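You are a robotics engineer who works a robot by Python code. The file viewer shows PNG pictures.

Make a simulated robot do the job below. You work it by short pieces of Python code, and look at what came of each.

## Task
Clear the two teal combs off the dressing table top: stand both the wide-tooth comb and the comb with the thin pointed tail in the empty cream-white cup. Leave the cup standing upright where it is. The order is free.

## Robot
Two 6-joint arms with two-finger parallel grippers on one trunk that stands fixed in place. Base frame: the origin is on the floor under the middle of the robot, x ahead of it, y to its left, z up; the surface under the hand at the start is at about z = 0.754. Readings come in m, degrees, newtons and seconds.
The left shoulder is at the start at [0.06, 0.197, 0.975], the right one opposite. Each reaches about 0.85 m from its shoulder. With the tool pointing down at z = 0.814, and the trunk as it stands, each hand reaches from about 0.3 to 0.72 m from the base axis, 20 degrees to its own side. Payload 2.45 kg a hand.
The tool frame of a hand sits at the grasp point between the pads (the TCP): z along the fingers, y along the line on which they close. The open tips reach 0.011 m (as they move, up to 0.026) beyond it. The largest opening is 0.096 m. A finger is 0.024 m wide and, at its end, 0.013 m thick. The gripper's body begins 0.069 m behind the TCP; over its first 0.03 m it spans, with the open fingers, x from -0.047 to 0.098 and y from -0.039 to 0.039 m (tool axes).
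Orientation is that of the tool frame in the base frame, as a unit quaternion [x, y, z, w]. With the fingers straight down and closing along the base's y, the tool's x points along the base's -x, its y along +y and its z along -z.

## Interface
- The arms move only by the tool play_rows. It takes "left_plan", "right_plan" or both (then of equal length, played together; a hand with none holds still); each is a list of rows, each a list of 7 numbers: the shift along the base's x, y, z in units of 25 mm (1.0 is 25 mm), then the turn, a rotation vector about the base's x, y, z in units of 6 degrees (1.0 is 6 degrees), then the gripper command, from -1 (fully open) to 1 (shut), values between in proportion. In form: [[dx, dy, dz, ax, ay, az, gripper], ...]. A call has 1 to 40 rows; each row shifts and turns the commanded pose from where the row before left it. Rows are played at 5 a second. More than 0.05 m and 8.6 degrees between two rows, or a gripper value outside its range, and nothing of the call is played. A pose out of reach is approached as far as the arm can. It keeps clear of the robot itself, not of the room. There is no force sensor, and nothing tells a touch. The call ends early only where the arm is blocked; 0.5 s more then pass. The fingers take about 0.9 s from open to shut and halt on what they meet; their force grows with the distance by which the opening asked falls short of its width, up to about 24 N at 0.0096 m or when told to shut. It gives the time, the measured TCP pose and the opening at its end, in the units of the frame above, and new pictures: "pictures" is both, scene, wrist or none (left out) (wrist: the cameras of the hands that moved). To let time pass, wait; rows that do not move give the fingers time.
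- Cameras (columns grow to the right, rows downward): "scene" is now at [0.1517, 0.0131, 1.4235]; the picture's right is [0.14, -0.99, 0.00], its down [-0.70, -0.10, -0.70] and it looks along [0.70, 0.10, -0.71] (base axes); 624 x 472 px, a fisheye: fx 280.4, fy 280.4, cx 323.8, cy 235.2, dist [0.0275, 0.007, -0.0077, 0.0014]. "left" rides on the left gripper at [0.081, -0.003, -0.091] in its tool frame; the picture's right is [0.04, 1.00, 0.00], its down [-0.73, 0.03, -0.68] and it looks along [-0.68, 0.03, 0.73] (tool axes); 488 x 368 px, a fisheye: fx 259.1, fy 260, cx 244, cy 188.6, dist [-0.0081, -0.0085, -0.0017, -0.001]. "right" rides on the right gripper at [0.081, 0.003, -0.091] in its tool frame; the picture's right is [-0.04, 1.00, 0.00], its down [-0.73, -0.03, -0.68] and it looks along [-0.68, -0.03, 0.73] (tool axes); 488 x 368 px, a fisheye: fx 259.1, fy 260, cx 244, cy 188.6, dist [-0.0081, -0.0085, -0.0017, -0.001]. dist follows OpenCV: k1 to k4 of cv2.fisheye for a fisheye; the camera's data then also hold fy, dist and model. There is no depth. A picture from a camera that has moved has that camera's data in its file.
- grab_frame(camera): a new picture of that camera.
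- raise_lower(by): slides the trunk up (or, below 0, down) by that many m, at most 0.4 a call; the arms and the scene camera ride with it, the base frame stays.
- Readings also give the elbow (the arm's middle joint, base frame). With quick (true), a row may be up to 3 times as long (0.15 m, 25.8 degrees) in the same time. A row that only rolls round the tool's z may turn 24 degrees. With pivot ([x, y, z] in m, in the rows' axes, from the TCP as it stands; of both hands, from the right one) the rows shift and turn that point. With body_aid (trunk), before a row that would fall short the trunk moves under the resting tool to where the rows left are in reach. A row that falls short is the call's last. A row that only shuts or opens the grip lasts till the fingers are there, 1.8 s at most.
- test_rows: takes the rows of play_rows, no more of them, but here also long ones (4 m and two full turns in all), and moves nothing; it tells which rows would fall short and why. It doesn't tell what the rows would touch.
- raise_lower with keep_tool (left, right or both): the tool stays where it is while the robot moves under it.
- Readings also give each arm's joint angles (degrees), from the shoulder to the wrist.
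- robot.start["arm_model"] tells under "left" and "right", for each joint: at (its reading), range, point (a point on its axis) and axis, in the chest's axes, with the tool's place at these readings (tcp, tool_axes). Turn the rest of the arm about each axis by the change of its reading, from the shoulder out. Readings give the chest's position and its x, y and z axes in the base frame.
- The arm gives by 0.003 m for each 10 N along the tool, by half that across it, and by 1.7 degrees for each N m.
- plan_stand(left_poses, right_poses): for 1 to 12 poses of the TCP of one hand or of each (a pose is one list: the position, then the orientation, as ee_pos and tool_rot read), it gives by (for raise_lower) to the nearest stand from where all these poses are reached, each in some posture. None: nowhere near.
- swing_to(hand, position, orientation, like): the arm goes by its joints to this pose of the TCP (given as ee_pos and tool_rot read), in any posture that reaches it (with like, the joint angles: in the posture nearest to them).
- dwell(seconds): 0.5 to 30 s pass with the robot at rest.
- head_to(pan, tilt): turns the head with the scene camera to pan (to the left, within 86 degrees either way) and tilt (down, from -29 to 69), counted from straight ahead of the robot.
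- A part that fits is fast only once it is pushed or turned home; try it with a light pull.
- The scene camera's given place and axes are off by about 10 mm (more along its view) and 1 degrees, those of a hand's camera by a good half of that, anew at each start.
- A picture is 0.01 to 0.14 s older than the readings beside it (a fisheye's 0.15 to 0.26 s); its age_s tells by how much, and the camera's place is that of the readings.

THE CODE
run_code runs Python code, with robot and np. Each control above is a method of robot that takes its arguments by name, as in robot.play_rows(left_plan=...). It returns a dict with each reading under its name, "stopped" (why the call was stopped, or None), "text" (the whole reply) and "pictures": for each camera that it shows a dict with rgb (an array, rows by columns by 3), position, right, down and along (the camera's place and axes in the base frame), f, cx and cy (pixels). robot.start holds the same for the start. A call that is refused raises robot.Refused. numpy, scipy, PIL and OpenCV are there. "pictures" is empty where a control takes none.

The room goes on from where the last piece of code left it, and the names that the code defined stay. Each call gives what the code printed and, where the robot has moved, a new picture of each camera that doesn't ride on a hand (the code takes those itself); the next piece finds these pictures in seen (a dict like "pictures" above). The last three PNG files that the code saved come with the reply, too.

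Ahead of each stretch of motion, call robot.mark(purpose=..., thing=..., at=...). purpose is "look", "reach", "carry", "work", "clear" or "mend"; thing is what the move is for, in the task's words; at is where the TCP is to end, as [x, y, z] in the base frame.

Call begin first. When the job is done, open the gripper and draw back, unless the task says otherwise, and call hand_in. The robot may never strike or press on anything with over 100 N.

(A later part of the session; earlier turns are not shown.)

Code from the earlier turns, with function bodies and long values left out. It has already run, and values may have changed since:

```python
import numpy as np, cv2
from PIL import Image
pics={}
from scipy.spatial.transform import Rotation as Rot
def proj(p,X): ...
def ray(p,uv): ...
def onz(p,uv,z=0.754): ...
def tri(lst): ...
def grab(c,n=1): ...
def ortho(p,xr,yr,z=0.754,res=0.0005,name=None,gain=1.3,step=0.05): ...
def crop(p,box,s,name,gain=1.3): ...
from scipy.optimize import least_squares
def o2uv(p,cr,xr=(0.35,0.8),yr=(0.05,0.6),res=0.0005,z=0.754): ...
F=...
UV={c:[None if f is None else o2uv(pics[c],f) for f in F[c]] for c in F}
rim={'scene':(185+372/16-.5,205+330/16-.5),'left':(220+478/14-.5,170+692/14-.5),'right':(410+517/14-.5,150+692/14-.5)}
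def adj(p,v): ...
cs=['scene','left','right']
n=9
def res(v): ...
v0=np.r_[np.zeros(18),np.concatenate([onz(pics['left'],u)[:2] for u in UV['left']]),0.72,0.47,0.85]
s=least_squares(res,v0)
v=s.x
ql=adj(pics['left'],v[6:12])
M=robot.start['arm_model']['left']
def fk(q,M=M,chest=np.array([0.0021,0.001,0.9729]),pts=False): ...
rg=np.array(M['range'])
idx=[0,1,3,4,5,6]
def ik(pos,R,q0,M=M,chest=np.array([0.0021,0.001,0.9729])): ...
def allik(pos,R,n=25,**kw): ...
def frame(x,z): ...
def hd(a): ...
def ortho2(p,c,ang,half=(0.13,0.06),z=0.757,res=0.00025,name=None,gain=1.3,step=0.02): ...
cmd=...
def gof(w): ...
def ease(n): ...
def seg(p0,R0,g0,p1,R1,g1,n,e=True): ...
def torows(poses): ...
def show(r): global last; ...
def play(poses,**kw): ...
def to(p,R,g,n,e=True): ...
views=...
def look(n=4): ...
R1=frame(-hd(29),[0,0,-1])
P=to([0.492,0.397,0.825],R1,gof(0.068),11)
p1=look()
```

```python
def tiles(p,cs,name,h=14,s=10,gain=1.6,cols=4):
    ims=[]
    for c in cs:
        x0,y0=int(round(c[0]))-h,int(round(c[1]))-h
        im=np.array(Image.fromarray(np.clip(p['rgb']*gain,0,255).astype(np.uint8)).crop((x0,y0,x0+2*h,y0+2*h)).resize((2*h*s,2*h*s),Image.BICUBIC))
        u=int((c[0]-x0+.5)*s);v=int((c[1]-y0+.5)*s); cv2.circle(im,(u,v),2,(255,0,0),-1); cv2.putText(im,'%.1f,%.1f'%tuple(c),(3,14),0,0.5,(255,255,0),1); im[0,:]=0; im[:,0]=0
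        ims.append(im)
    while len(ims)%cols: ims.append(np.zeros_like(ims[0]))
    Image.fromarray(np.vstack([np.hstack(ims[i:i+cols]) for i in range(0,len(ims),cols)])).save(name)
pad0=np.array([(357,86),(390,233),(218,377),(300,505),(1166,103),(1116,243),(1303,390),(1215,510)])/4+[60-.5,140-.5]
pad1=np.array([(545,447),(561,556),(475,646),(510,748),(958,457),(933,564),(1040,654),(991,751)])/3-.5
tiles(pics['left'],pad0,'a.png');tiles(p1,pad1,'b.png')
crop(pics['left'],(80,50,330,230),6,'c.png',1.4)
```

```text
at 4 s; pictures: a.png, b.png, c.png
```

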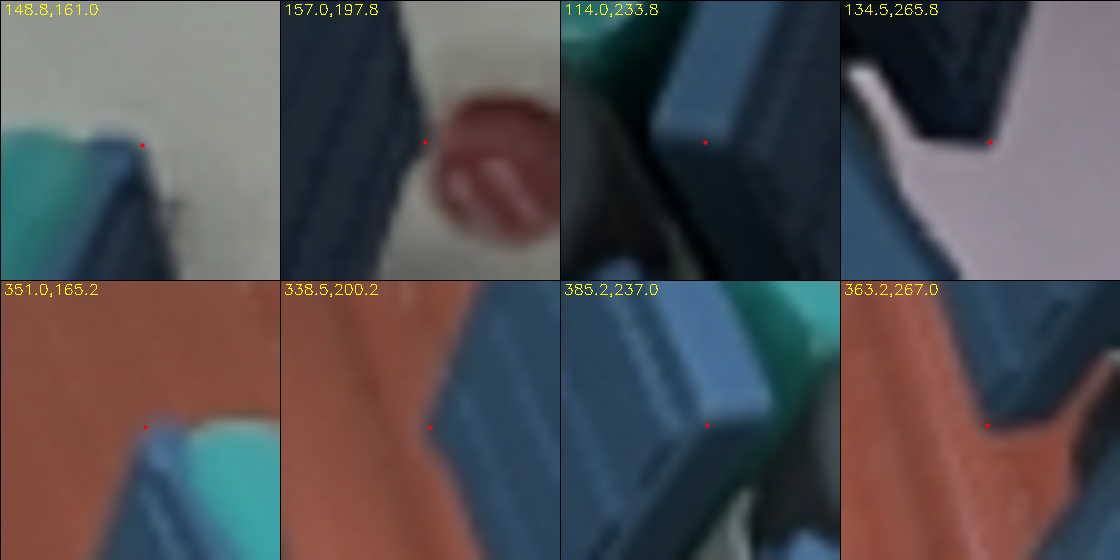

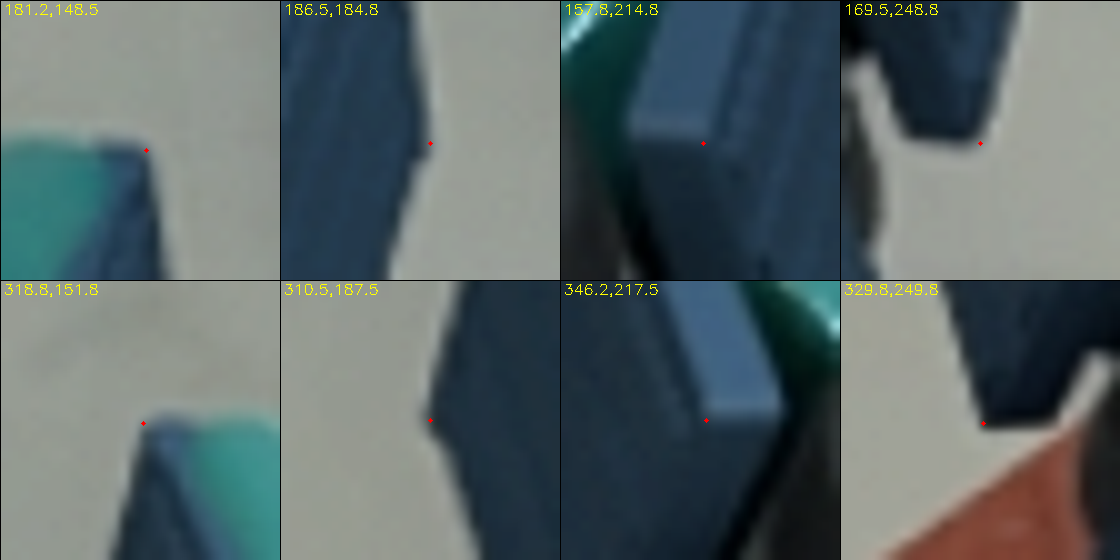

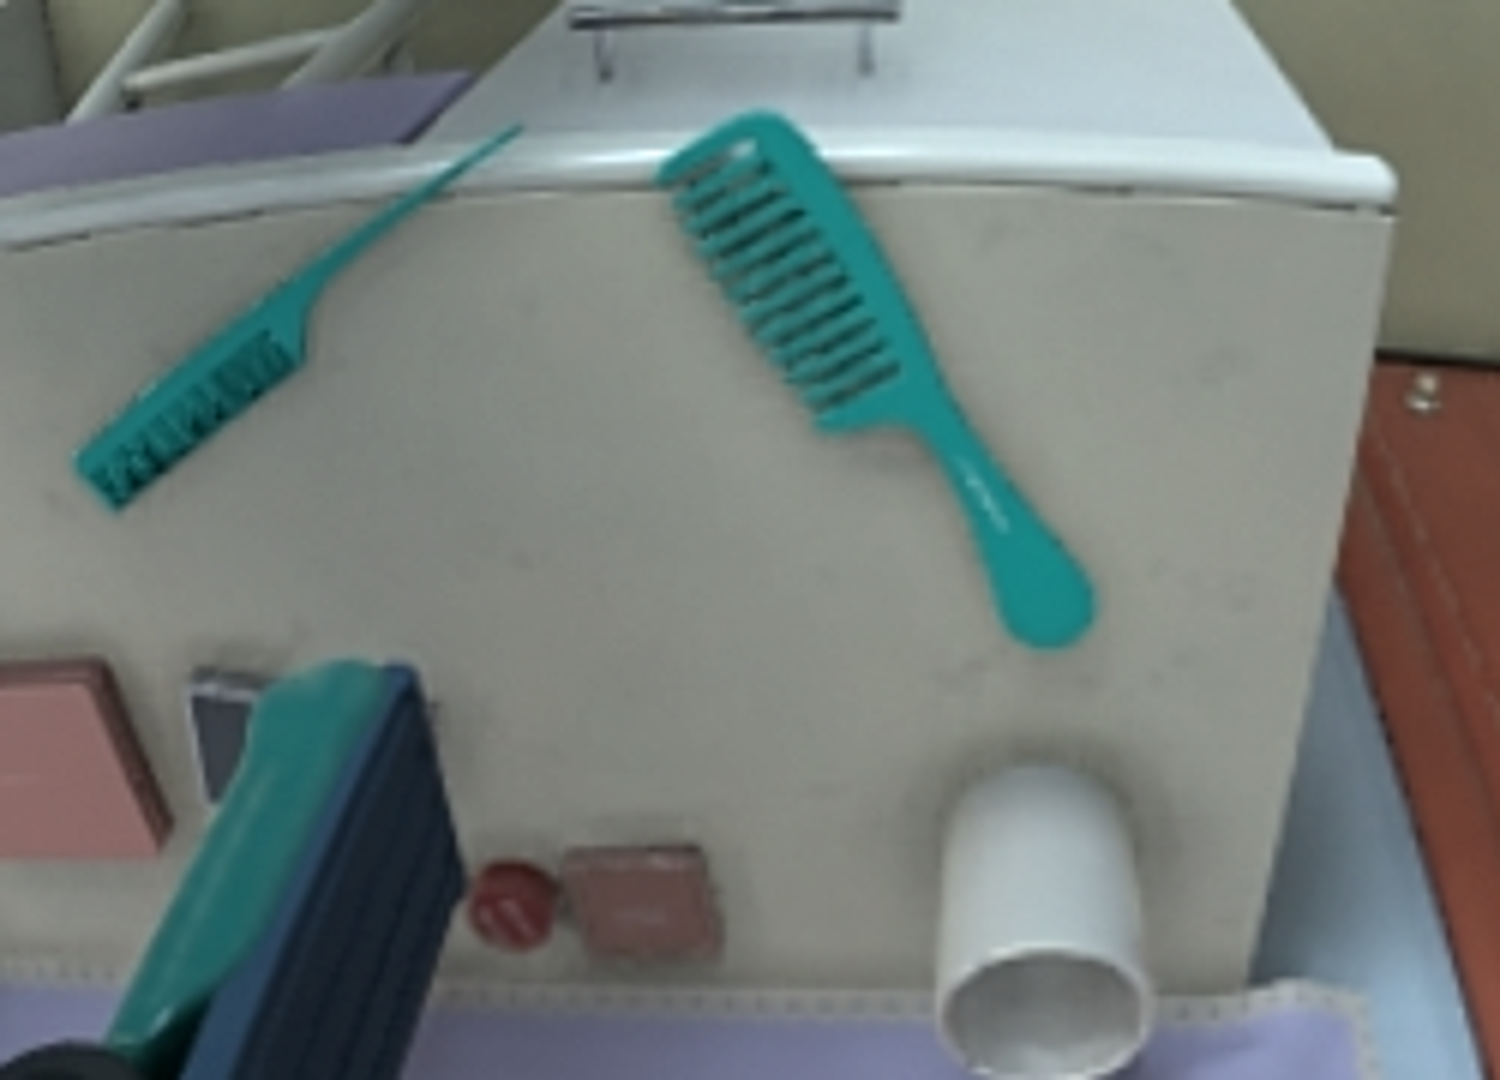

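```python
def camadj(vw,w):
    p,tp,tR,_=vw; q=dict(p); dR=tR@Rot.from_rotvec(w[3:6]).as_matrix()@tR.T
    q['position']=p['position']+tR@w[:3]
    for k in ['right','down','along']: q[k]=dR@p[k]
    return q
def patch(p,X,h,res=0.0005,ang=0):
    a=np.arange(-h,h+1e-9,res);A,B=np.meshgrid(a,a);P=np.array(X)+A[...,None]*hd(ang)+B[...,None]*hd(ang+90)
    uv=proj(p,P).astype(np.float32);return cv2.remap(p['rgb'],uv[...,0],uv[...,1],cv2.INTER_CUBIC).astype(np.float32)
def match(pa,pb,X,h=0.014,s=0.02,blur=2.0):
    T=cv2.GaussianBlur(patch(pa,X,h),(0,0),blur);I=cv2.GaussianBlur(patch(pb,X,h+s),(0,0),1.0)
    c=cv2.matchTemplate(I,T,cv2.TM_CCOEFF_NORMED);j,i=np.unravel_index(c.argmax(),c.shape)
    if not(0<i<c.shape[1]-1 and 0<j<c.shape[0]-1): return None
    di=.5*(c[j,i-1]-c[j,i+1])/(c[j,i-1]-2*c[j,i]+c[j,i+1]);dj=.5*(c[j-1,i]-c[j+1,i])/(c[j-1,i]-2*c[j,i]+c[j+1,i])
    d=np.array([(i+di)*.0005-s,(j+dj)*.0005-s,0]);return proj(pa,X),proj(pb,np.array(X)+d),c.max(),d
feat=[((630,145),'c'),((800,150),'c'),((650,525),'c'),((750,570),'c'),((748,750),'c'),((757,655),'c'),((95,160),'c2'),((1235,565),'t'),((947,425),'t'),((242,505),'t'),((357,237),'t'),((868,748),'t'),((320,30),'t')]
w=np.zeros(6)
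pads=[(0,pad0),(1,pad1)]
for it in range(3):
    qa,qb=camadj(views[1],w),camadj(views[0],w);obs=[]
    for uv,k in feat:
        X=onz(qa,np.array(uv)/3-.5,0.754 if k=='t' else 0.758)
        m=match(qa,qb,X,s=0.015 if it==0 else 0.005)
        if m and m[2]>0.7: obs.append((k,m[0],m[1],X))
        if it==2: print(uv,k,None if m is None else (round(m[2],2),m[3]))
    def res(v):
        w=v[:6];hw,L,z0,z1,zt,th,th2,dy=v[6:14];out=list(w[:3]/0.004)+list(w[3:]/np.radians(0.5))+[(z0-0.011)/0.0007,(hw-0.012)/0.001,(zt-0.754)/0.003,(th-0.005)/0.002,(th2-0.004)/0.002,dy/0.0005]
        for (i,pd),z in zip(pads,[z0,z1]):
            q=camadj(views[i],w);_,tp,tR,op=views[i]
            pts=np.array([(x,sg*(op/2+dy),zz) for sg in(-1,1) for zz in (z,z-L) for x in (hw,-hw)])
            out+=list(((proj(q,tp+pts@tR.T)-pd)/0.6).ravel())
        qa,qb=camadj(views[1],w),camadj(views[0],w)
        for k,ua,ub,X in obs:
            z=zt+{'t':0,'c':th,'c2':th2}[k]
            out+=list((proj(qb,onz(qa,ua,z))-ub)/(0.4 if k!='t' else 0.7))
        return np.array(out)
    s=least_squares(res,np.r_[w,0.012,0.04,0.011,0.02,0.754,0.005,0.004,0],loss='soft_l1');w=s.x[:6]
print(s.cost,s.x.round(4));print(np.sqrt(np.diag(np.linalg.inv(s.jac.T@s.jac))).round(4));print(s.fun.round(1))
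```

```text
(630, 145) c (np.float32(0.97), array([ 0.0004, -0.0001,  0.    ]))
(800, 150) c (np.float32(0.88), array([ 0.0007, -0.0012,  0.    ]))
(650, 525) c (np.float32(0.96), array([-0.0009,  0.0002,  0.    ]))
(750, 570) c (np.float32(0.97), array([-0.0003, -0.0011,  0.    ]))
(748, 750) c (np.float32(0.94), array([-0.002 , -0.0018,  0.    ]))
(757, 655) c (np.float32(0.93), array([-0.0011, -0.0015,  0.    ]))
(95, 160) c2 (np.float32(0.93), array([-0.0002, -0.001 ,  0.    ]))
(1235, 565) t (np.float32(0.87), array([-0.0026, -0.0009,  0.    ]))
(947, 425) t (np.float32(0.12), array([-0.0005, -0.0019,  0.    ]))
(242, 505) t (np.float32(0.78), array([-0.0004, -0.0006,  0.    ]))
(357, 237) t (np.float32(0.92), array([-0.0001, -0.    ,  0.    ]))
(868, 748) t (np.float32(0.47), array([-0.0007, -0.0018,  0.    ]))
(320, 30) t None
46.92878820827331 [ 0.0022 -0.0023  0.0048 -0.003   0.0027  0.0101  0.0119  0.0446  0.0109  0.0238  0.7545  0.0059  0.003   0.0027]
[0.0012 0.0004 0.0014 0.0018 0.0013 0.0033 0.0003 0.0007 0.0007 0.0008 0.0015 0.0012 0.0021 0.0006]
[ 0.5 -0.6  1.2 -0.3  0.3  1.2 -0.1 -0.1  0.2  0.5 -0.5  5.4 -2.9 -1.3 -1.5 -3.3  4.1 -0.3  0.4  2.   3.3  0.2  3.2 -1.4 -0.  -0.3 -0.4  2.9 -2.8
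  1.8 -2.8 -0.9  2.2 -0.4  1.3  0.8  0.5  1.7  0.2 -1.4 -5.9 -0.7 -4.5  1.5 -0.4 -0.2  0.7 -0.5 -1.5  0.3 -0.1 -0.4  0.1  0.6  0.   0.2  1.   0.2
  0.   1.9  0.5  0.1  0.   0. ]
at 4 s; pictures: none, as the robot has not moved
```

```python
def res(v):
    w=v[:6];hw,L,z0,z1,zt,th,th2,dy,hwb,dyb,dy1,dyb1=v[6:18];out=list(w[:3]/0.004)+list(w[3:]/np.radians(0.5))+[(z0-0.011)/0.0007,(hw-0.012)/0.001,(zt-0.754)/0.003,(th-0.005)/0.002,(th2-0.004)/0.002,dy/0.001,dy1/0.001]
    for (i,pd),z,d,db in zip(pads,[z0,z1],[dy,dy1],[dyb,dyb1]):
        q=camadj(views[i],w);_,tp,tR,op=views[i]
        pts=np.array([(x*h,sg*(op/2+dd),zz) for sg in(-1,1) for zz,h,dd in ((z,hw,d),(z-L,hwb,db)) for x in (1,-1)])
        out+=list(((proj(q,tp+pts@tR.T)-pd)/0.6).ravel())
    qa,qb=camadj(views[1],w),camadj(views[0],w)
    for k,ua,ub,X in obs:
        z=zt+{'t':0,'c':th,'c2':th2}[k]
        out+=list((proj(qb,onz(qa,ua,z))-ub)/(0.4 if k!='t' else 0.7))
    return np.array(out)
s=least_squares(res,np.r_[w,0.012,0.04,0.011,0.02,0.754,0.005,0.004,0,0.012,0,0,0],loss='soft_l1');w=s.x[:6]
print(s.cost,s.x.round(4));print(np.sqrt(np.diag(np.linalg.inv(s.jac.T@s.jac))).round(4));print(s.fun.round(1))
crop(p1,(100,130,400,368),5,'a.png',1.6)
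crop(grab('scene',4),(160,230,240,330),10,'b.png',1.8)
```

```text
21.39528646691365 [ 0.0004 -0.0028  0.0069 -0.0052  0.0034  0.0077  0.0121  0.0431  0.0108  0.0235  0.7526  0.0054  0.0029  0.0006  0.0113  0.0019  0.0013  0.0029]
[0.0015 0.0004 0.0016 0.0019 0.0015 0.0032 0.0003 0.0007 0.0007 0.0008 0.0017 0.0012 0.0021 0.0008 0.0003 0.0009 0.0006 0.0006]
[ 0.1 -0.7  1.7 -0.6  0.4  0.9 -0.3  0.1 -0.5  0.2 -0.6  0.6  1.3  0.5 -2.   2.  -1.6  4.9  0.   0.   0.7  1.2 -0.4  0.5  0.1  0.6 -0.3  1.3  1.3
 -0.5  1.2 -0.7  0.7 -0.3 -0.1 -1.7 -0.7 -0.7  1.2 -1.5  0.1 -2.1 -0.3 -0.3 -0.1 -0.6 -0.3  0.6 -0.7 -1.6  0.2 -0.1 -0.5  0.1  0.5  0.   0.1  1.
  0.1  0.   1.8  0.4 -0.1 -0.1 -0.1]
at 4 s; pictures: a.png, b.png
```

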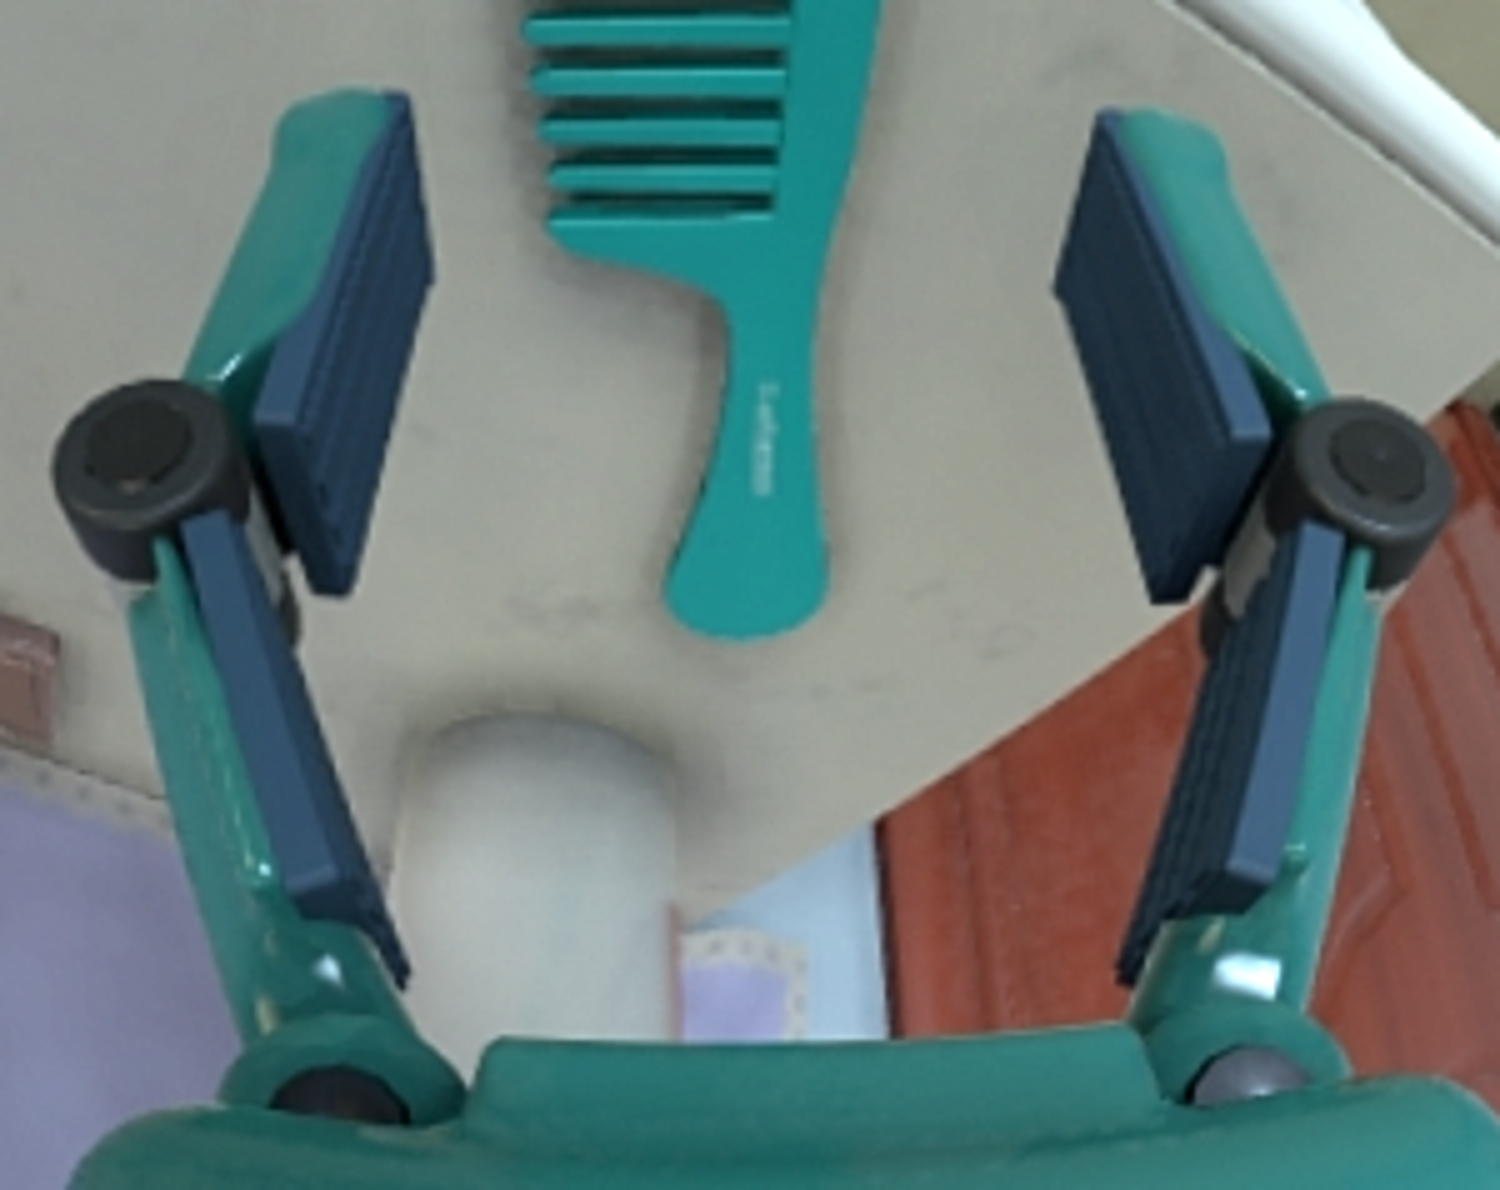

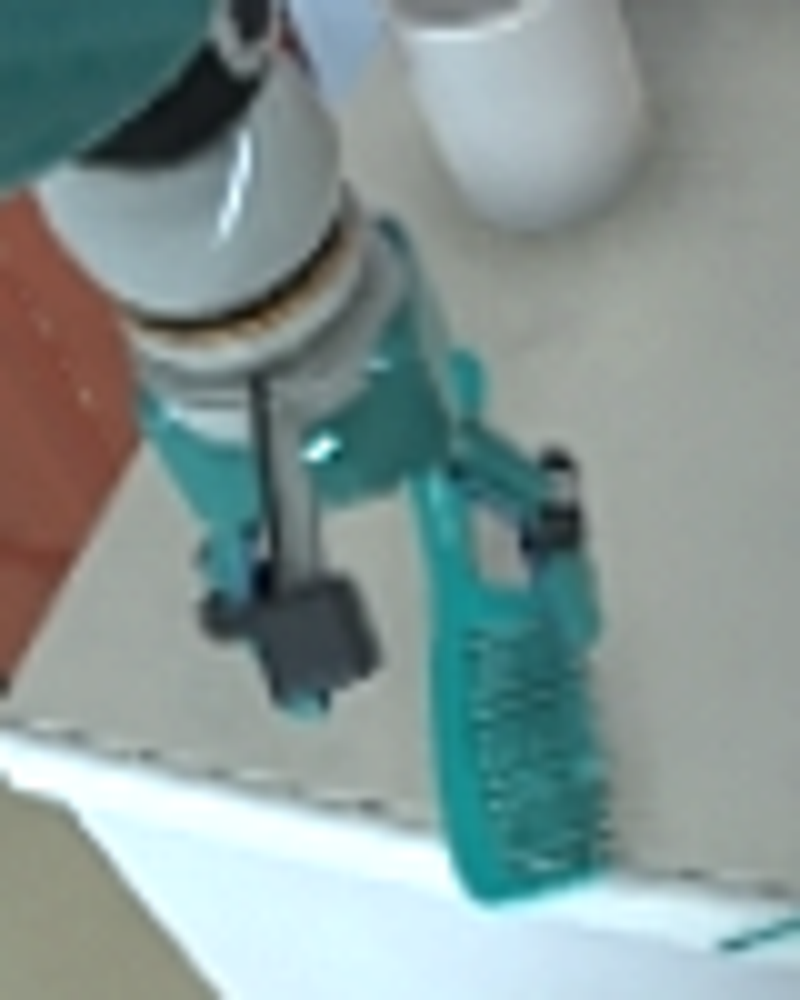

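```python
W=w.copy()
q1=camadj(views[1],W)
ortho2(q1,(0.4933,0.3974),29,half=(0.17,0.05),z=0.7575,name='b.png',step=0.01)
q0=camadj(views[0],W)
ortho2(q0,(0.4933,0.3974),29,half=(0.17,0.05),z=0.7575,name='a.png',step=0.01)
print(tri([(q0,rim['left']),(adj(pics['right'],v[12:18]),rim['right']),(adj(pics['scene'],v[0:6]),rim['scene'])]), onz(q0,rim['left'],0.848))
```

```text
(array([0.71  , 0.4717, 0.8544]), [array([0.2, 0.3]), array([ 0.3, -0.3]), array([0.4, 0. ])]) [0.7163 0.4719 0.848 ]
at 4 s; pictures: b.png, a.png
```

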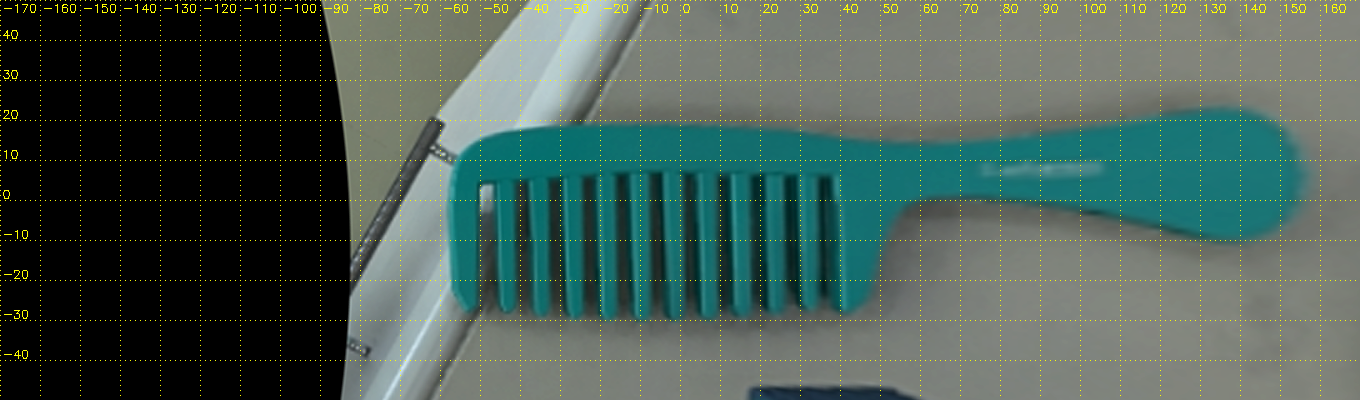

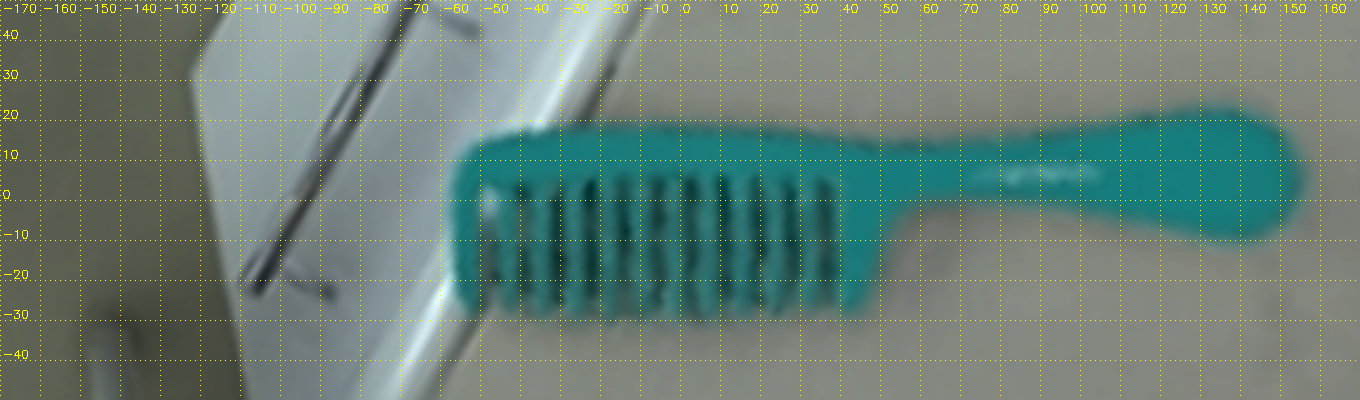

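```python
tgt=cmd['p']-0.007*hd(29)-0.0055*hd(119)+[0,0,-0.0475]
mid=np.r_[tgt[:2],tgt[2]+0.014]
P=to(mid,R1,cmd['g'],3,e=False)+seg(mid,R1,cmd['g'],tgt,R1,gof(0.064),2)
r=play(P)
p2=look()
crop(p2,(100,60,400,300),5,'a.png',1.4)
ortho2(camadj(views[-1],W),last['left_ee_pos'][:2],29,half=(0.17,0.05),z=0.7575,name='b.png',step=0.01)
```

```text
t 5.4 stopped None pos [0.49   0.389  0.7785] err [0.0015 0.0002 0.001 ] rot err [ 0.06 -0.22 -0.15] open 0.0644 q [21.8, 35.4, 0.0, 95.8, -27.1, 44.2, 26.0] chest [0.0021, 0.001, 0.9729]
at 5 s; pictures: scene, a.png, b.png
```

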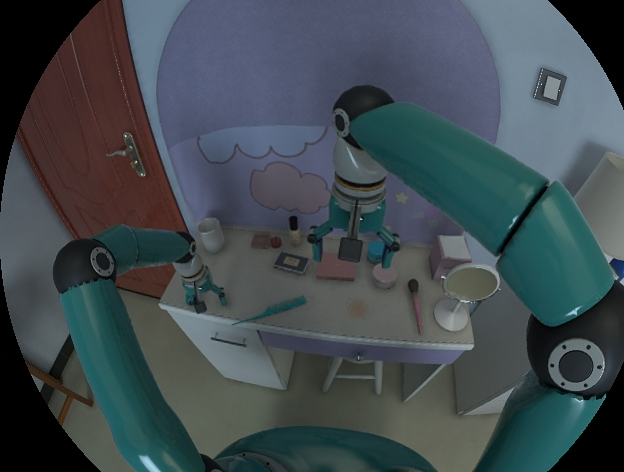

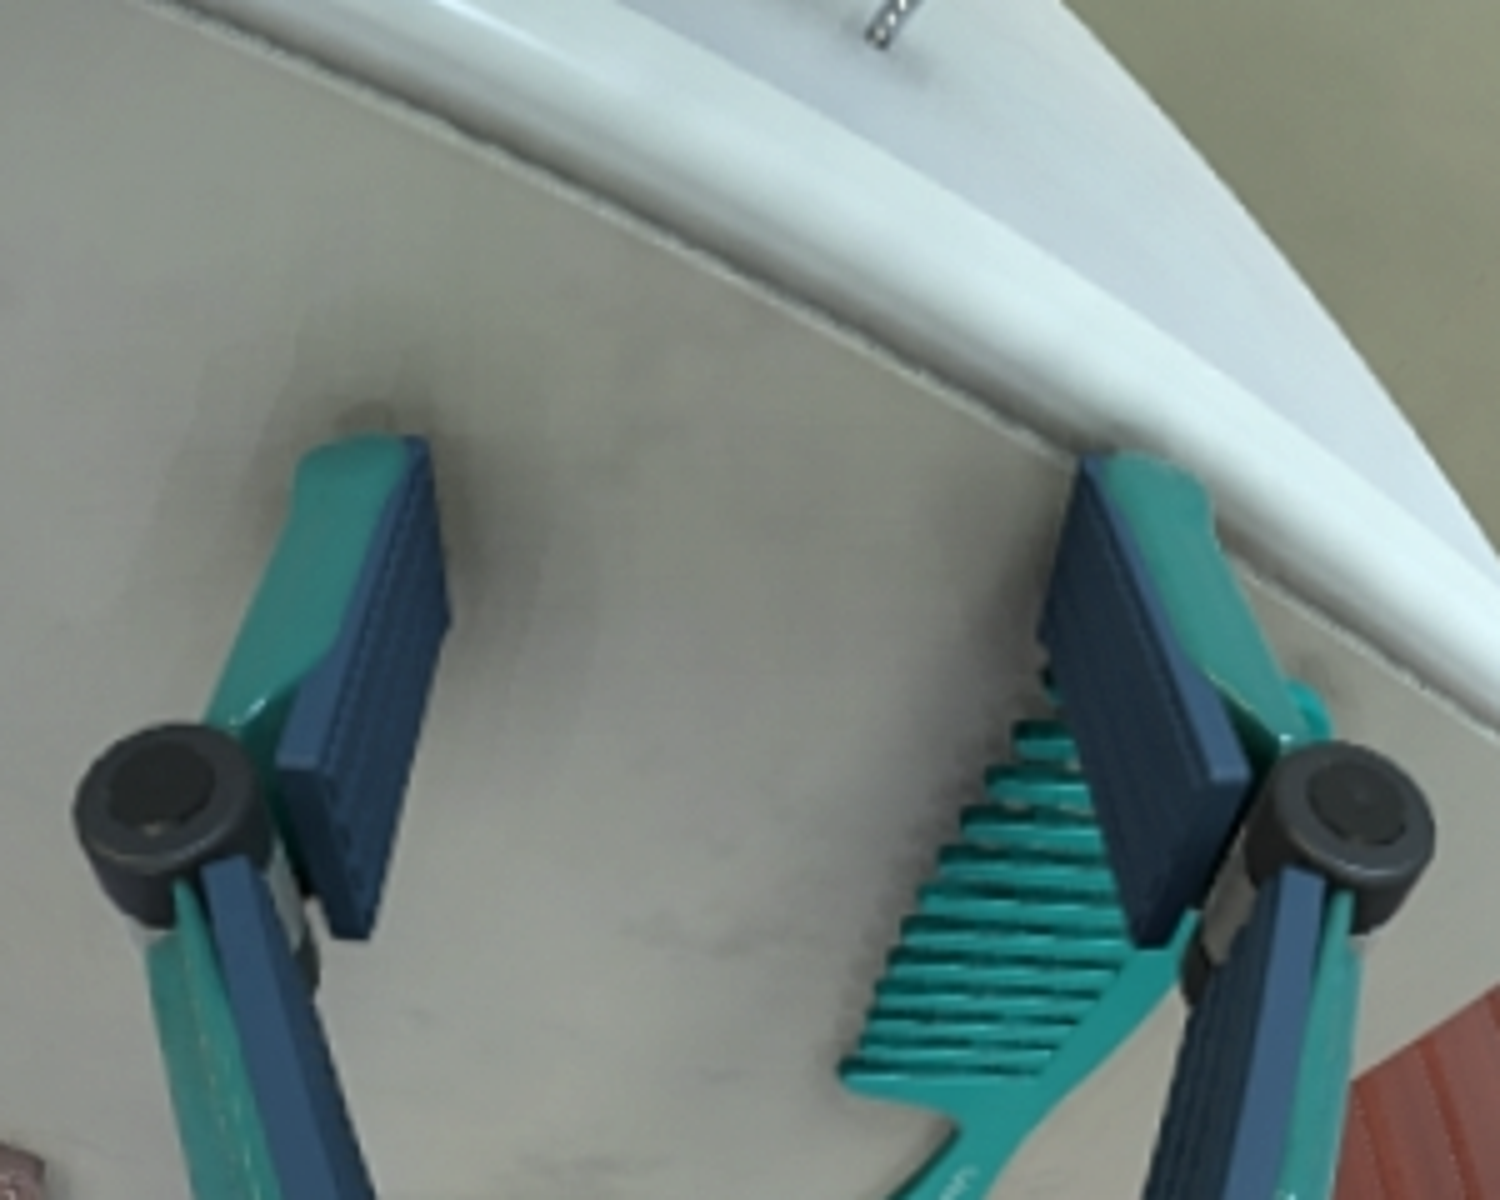

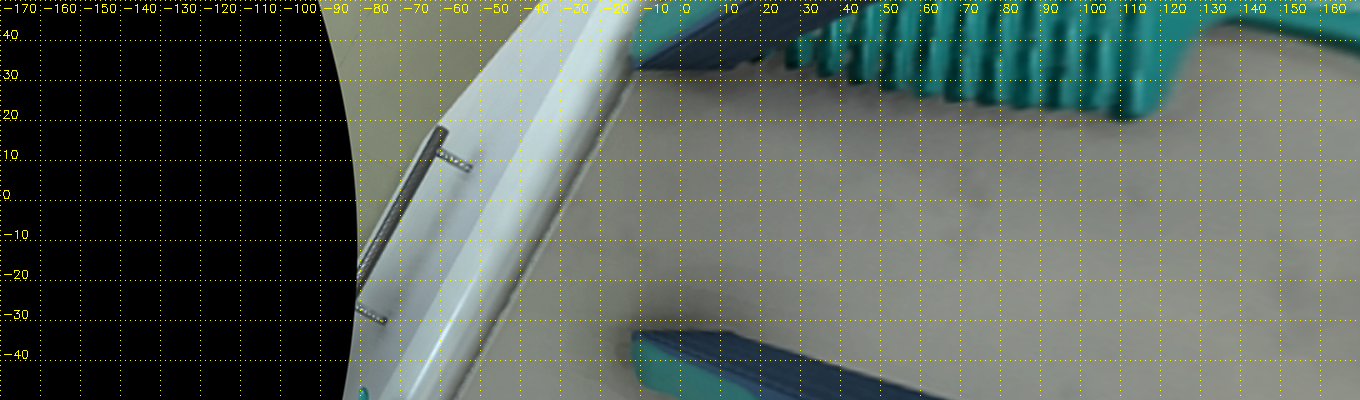

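```python
print(last['text'])
p2=look()
crop(p2,(0,0,488,368),3,'a.png',1.3)
sc=grab('scene',4)
crop(sc,(150,200,320,340),8,'b.png',1.6)
ortho(camadj(views[-1],W),(0.42,0.8),(0.25,0.62),z=0.7575,name='c.png',res=0.0004)
```

```text
time: 5.4
left_ee_pos: [0.49, 0.389, 0.7785]
left_tool_rot: [-0.249, 0.968, 0.0, 0.002]
left_opening: 0.0644
left_joint angles: [21.8, 35.4, 0.0, 95.8, -27.1, 44.2, 26.0]
left_elbow: [0.2668, 0.3626, 1.1847]
right_ee_pos: [0.4397, 0.0141, 1.0923]
right_tool_rot: [0.0, 1.0, 0.0, -0.001]
right_opening: 0.0961
right_joint angles: [-39.8, 31.5, 0.0, 69.4, -15.3, 92.2, 41.0]
right_elbow: [0.2167, -0.1674, 1.2725]
left joints allow a turn about the tool's z of: [190.0, -140.0]
trunk travel left (down, up): [-0.45, 0.14]
chest position: [0.0021, 0.001, 0.9729]
chest axes: [[1.0, 0.0, -0.0005], [0.0, 1.0, 0.0], [0.0005, 0.0, 1.0]]
head pan, tilt: [8.1, 45.1]
at 5 s; pictures: a.png, b.png, c.png
```

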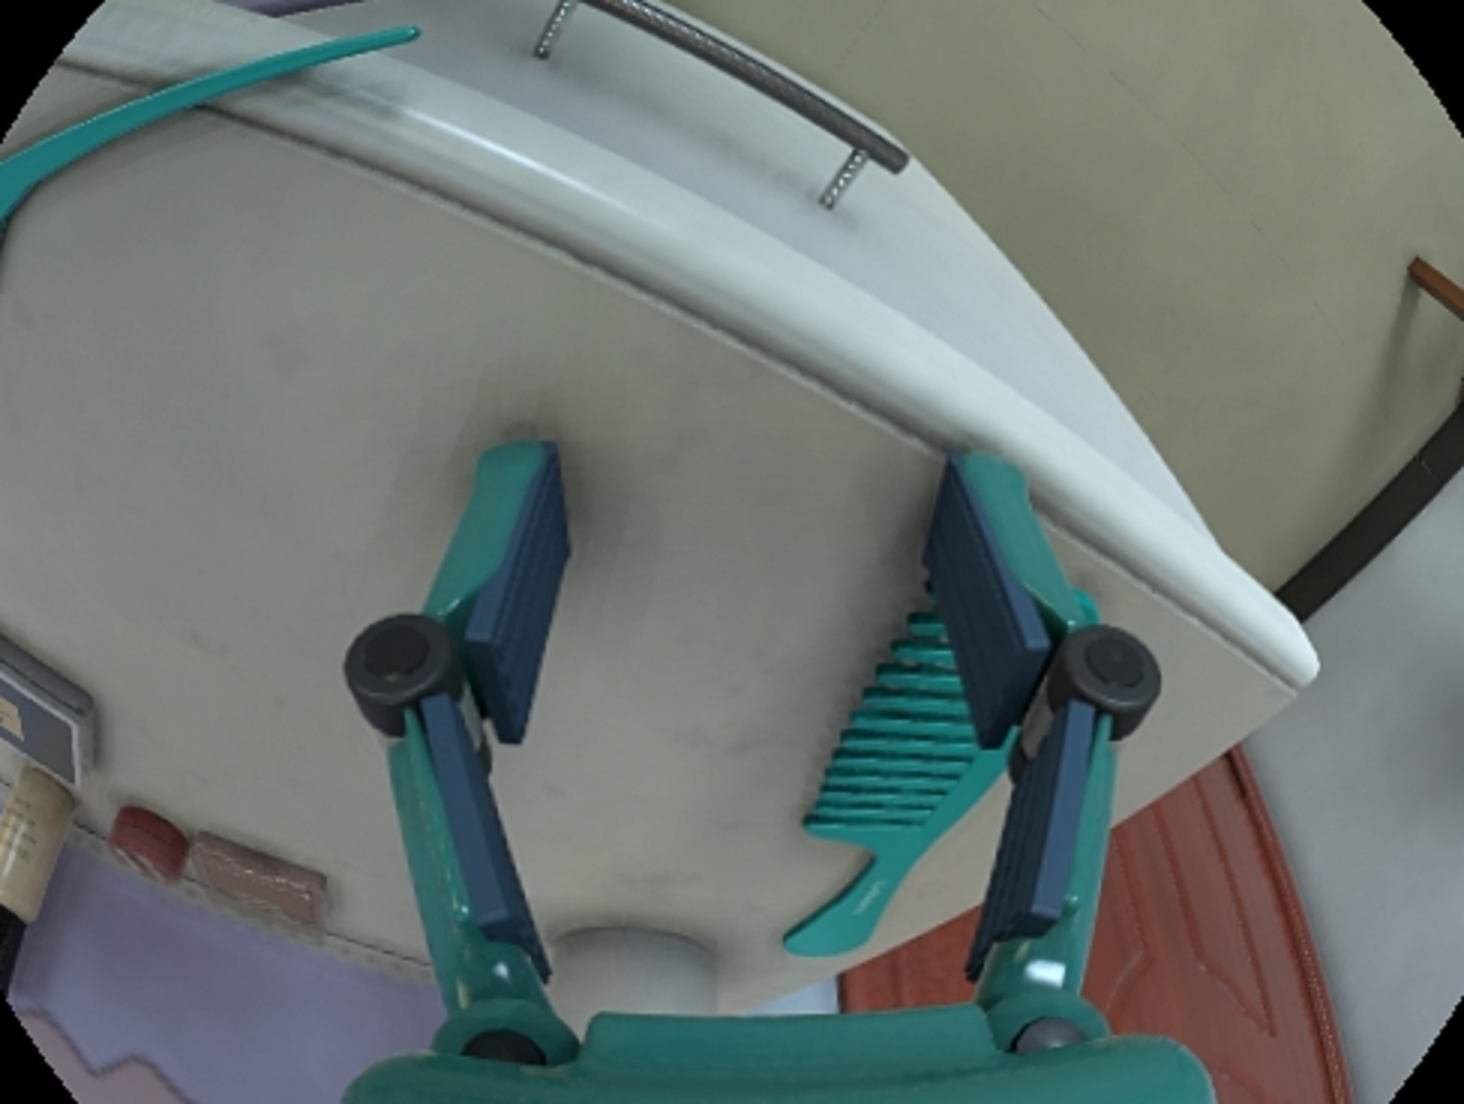

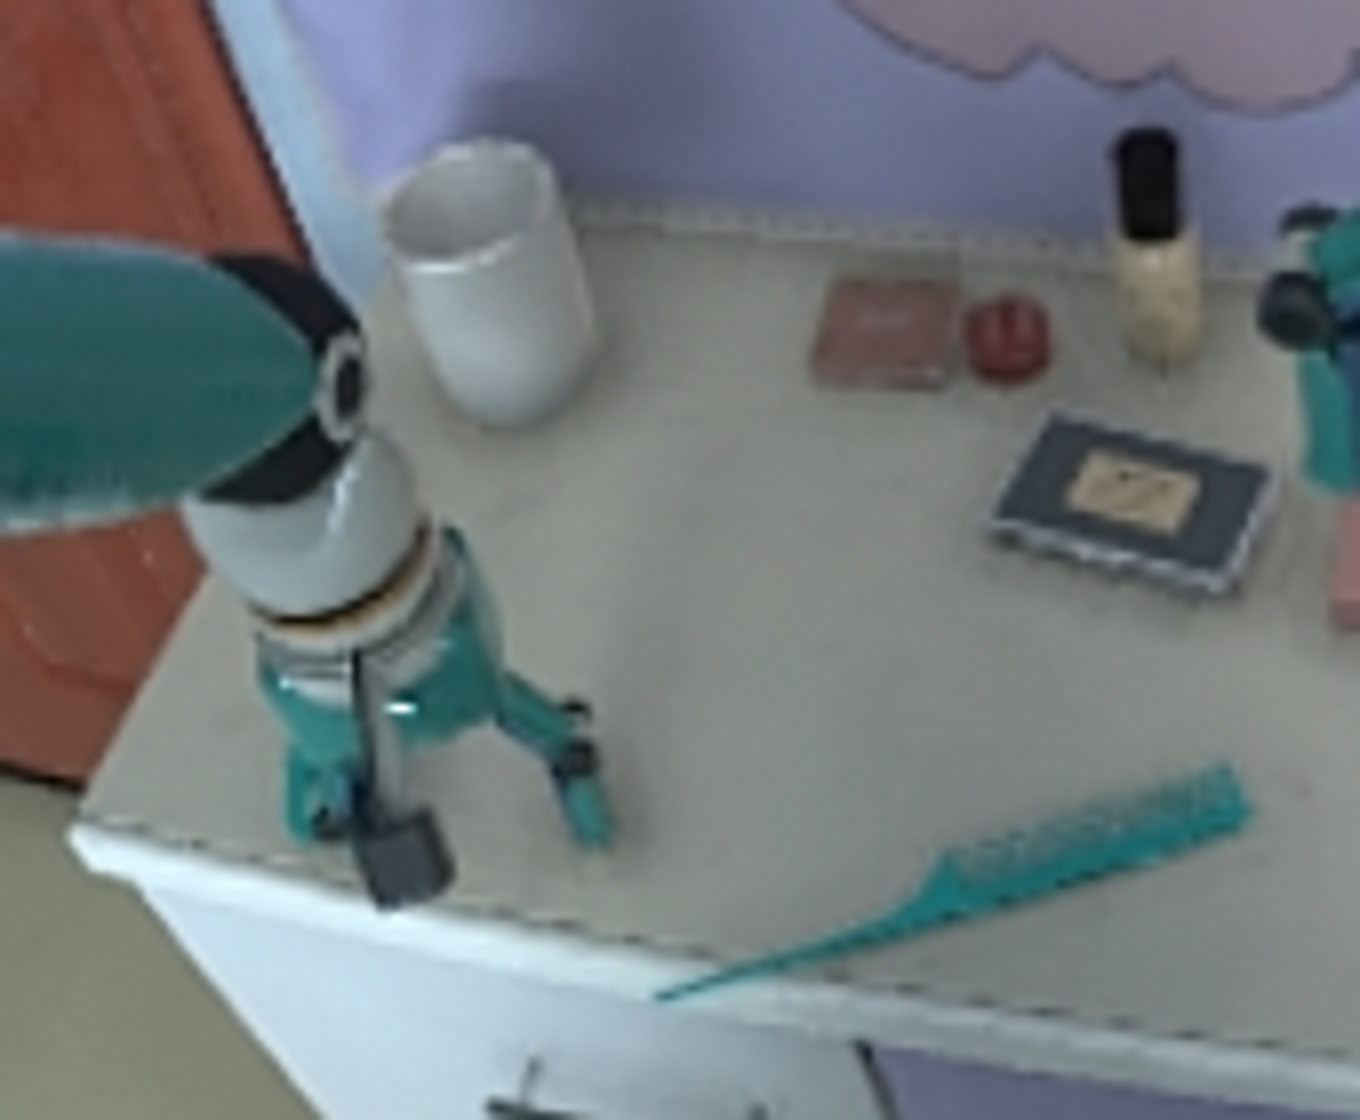

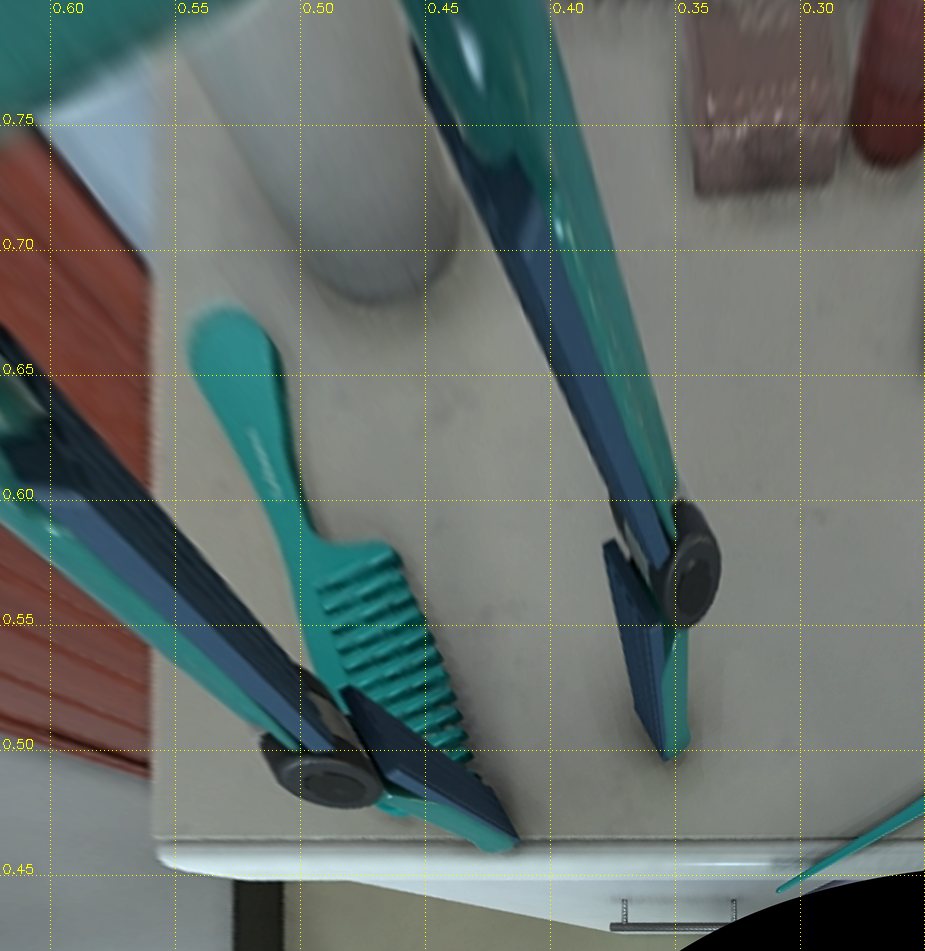

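```python
off=np.array([0.0013,0.0003,0.0011])
R1=frame(-hd(18.5),[0,0,-1])
g=np.array([0.5273,0.4692,0.7785])-off
p0=cmd['p'].copy();R0=cmd['R'].copy()
P=[]
for t,dz in [(0,0.010),(0.04,0.022),(0.25,0.030),(0.55,0.033),(0.83,0.032),(1,0.028)]:
    P.append((p0+(g-p0)*t+[0,0,dz],Rot.from_rotvec([0,0,np.radians(-10.5)*t]).as_matrix()@R0,gof(0.064+0.005*t)))
robot.mark(purpose='mend',thing='wide-tooth comb',at=[0.527,0.469,0.779])
r=play(P)
p3=look()
crop(p3,(0,0,488,368),3,'a.png',1.3)
ortho2(camadj(views[-1],W),last['left_ee_pos'][:2],18.5,half=(0.17,0.05),z=0.7575,name='b.png',step=0.01)
```

```text
t 7.1 stopped None pos [0.5247 0.468  0.8083] err [-0.0013 -0.0009  0.0029] rot err [-0.34 -0.06  0.03] open 0.0683 q [26.9, 40.8, 0.0, 73.2, -20.7, 58.4, 1.4] chest [0.0021, 0.001, 0.9729]
at 7 s; pictures: scene, a.png, b.png
```

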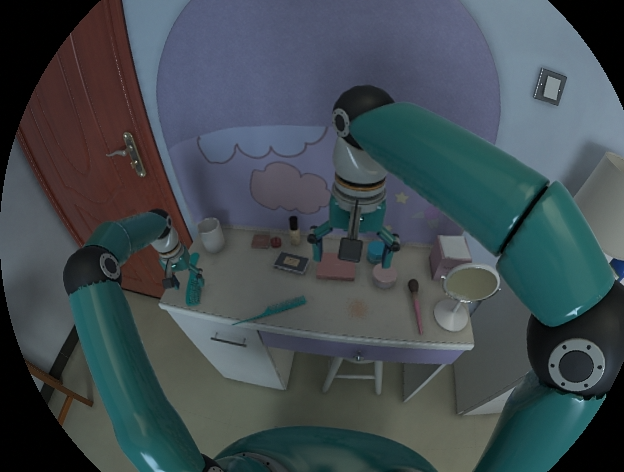

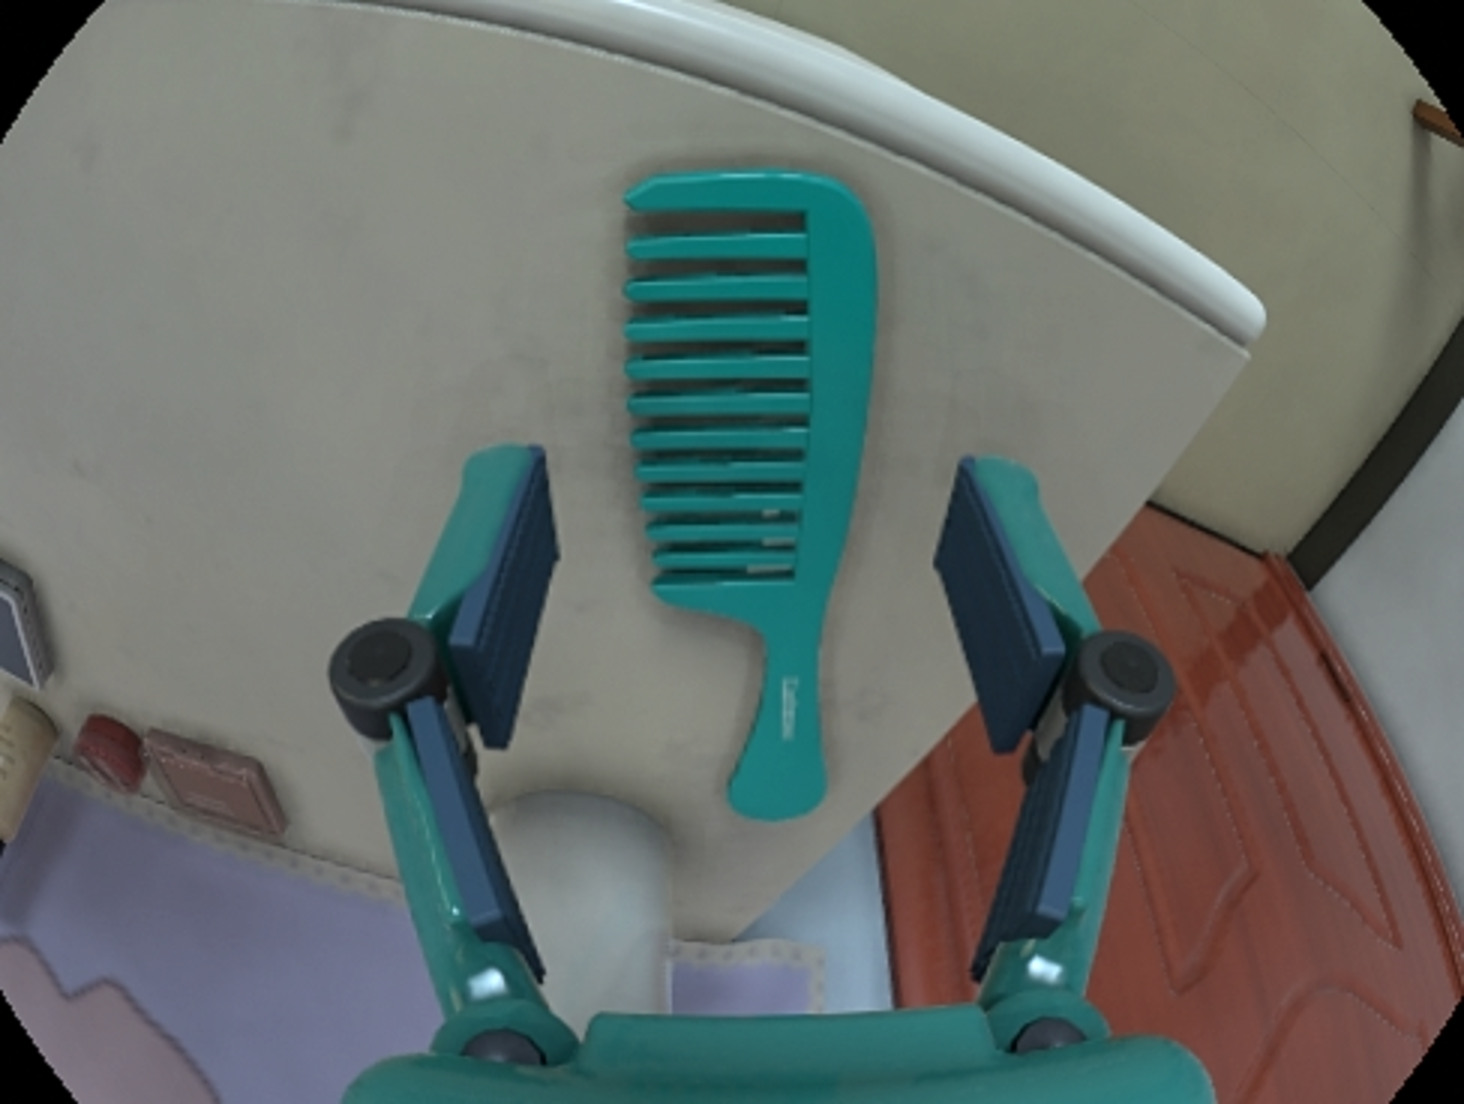

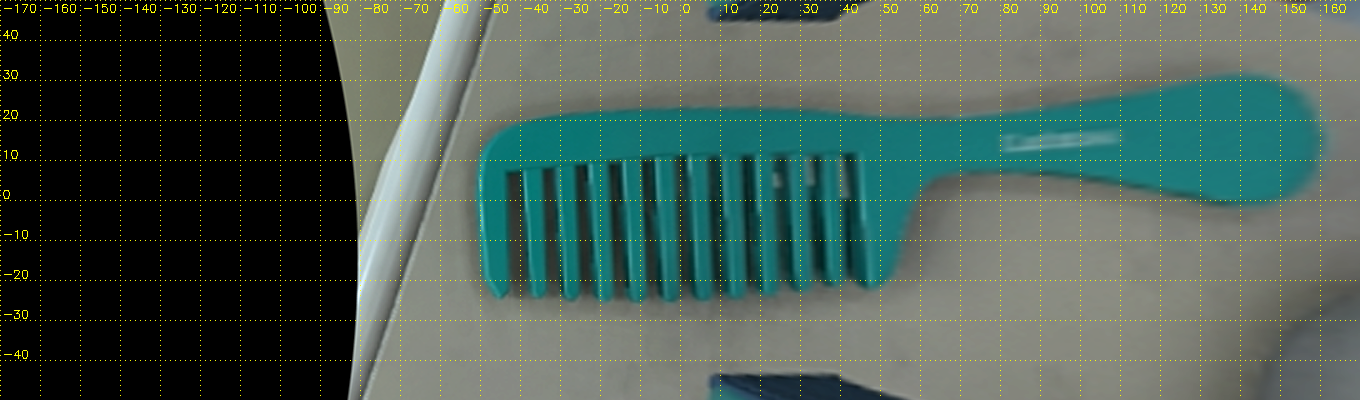

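```python
R1=frame(-hd(20),[0,0,-1])
robot.mark(purpose='reach',thing='wide-tooth comb',at=[0.525,0.468,0.778])
r=play(to([0.5255,0.468,0.7762],R1,gof(0.064),4))
p4=look()
crop(p4,(100,60,400,330),5,'a.png',1.4)
ortho2(camadj(views[-1],W),last['left_ee_pos'][:2],20,half=(0.17,0.05),z=0.7575,name='b.png',step=0.01)
```

```text
t 8.3 stopped None pos [0.5241 0.4679 0.779 ] err [-0.0014 -0.0001  0.0028] rot err [-0.25  0.07 -0.19] open 0.0646 q [27.8, 43.4, 0.0, 74.3, -21.6, 54.8, 3.4] chest [0.0022, 0.001, 0.9729]
at 8 s; pictures: scene, a.png, b.png
```

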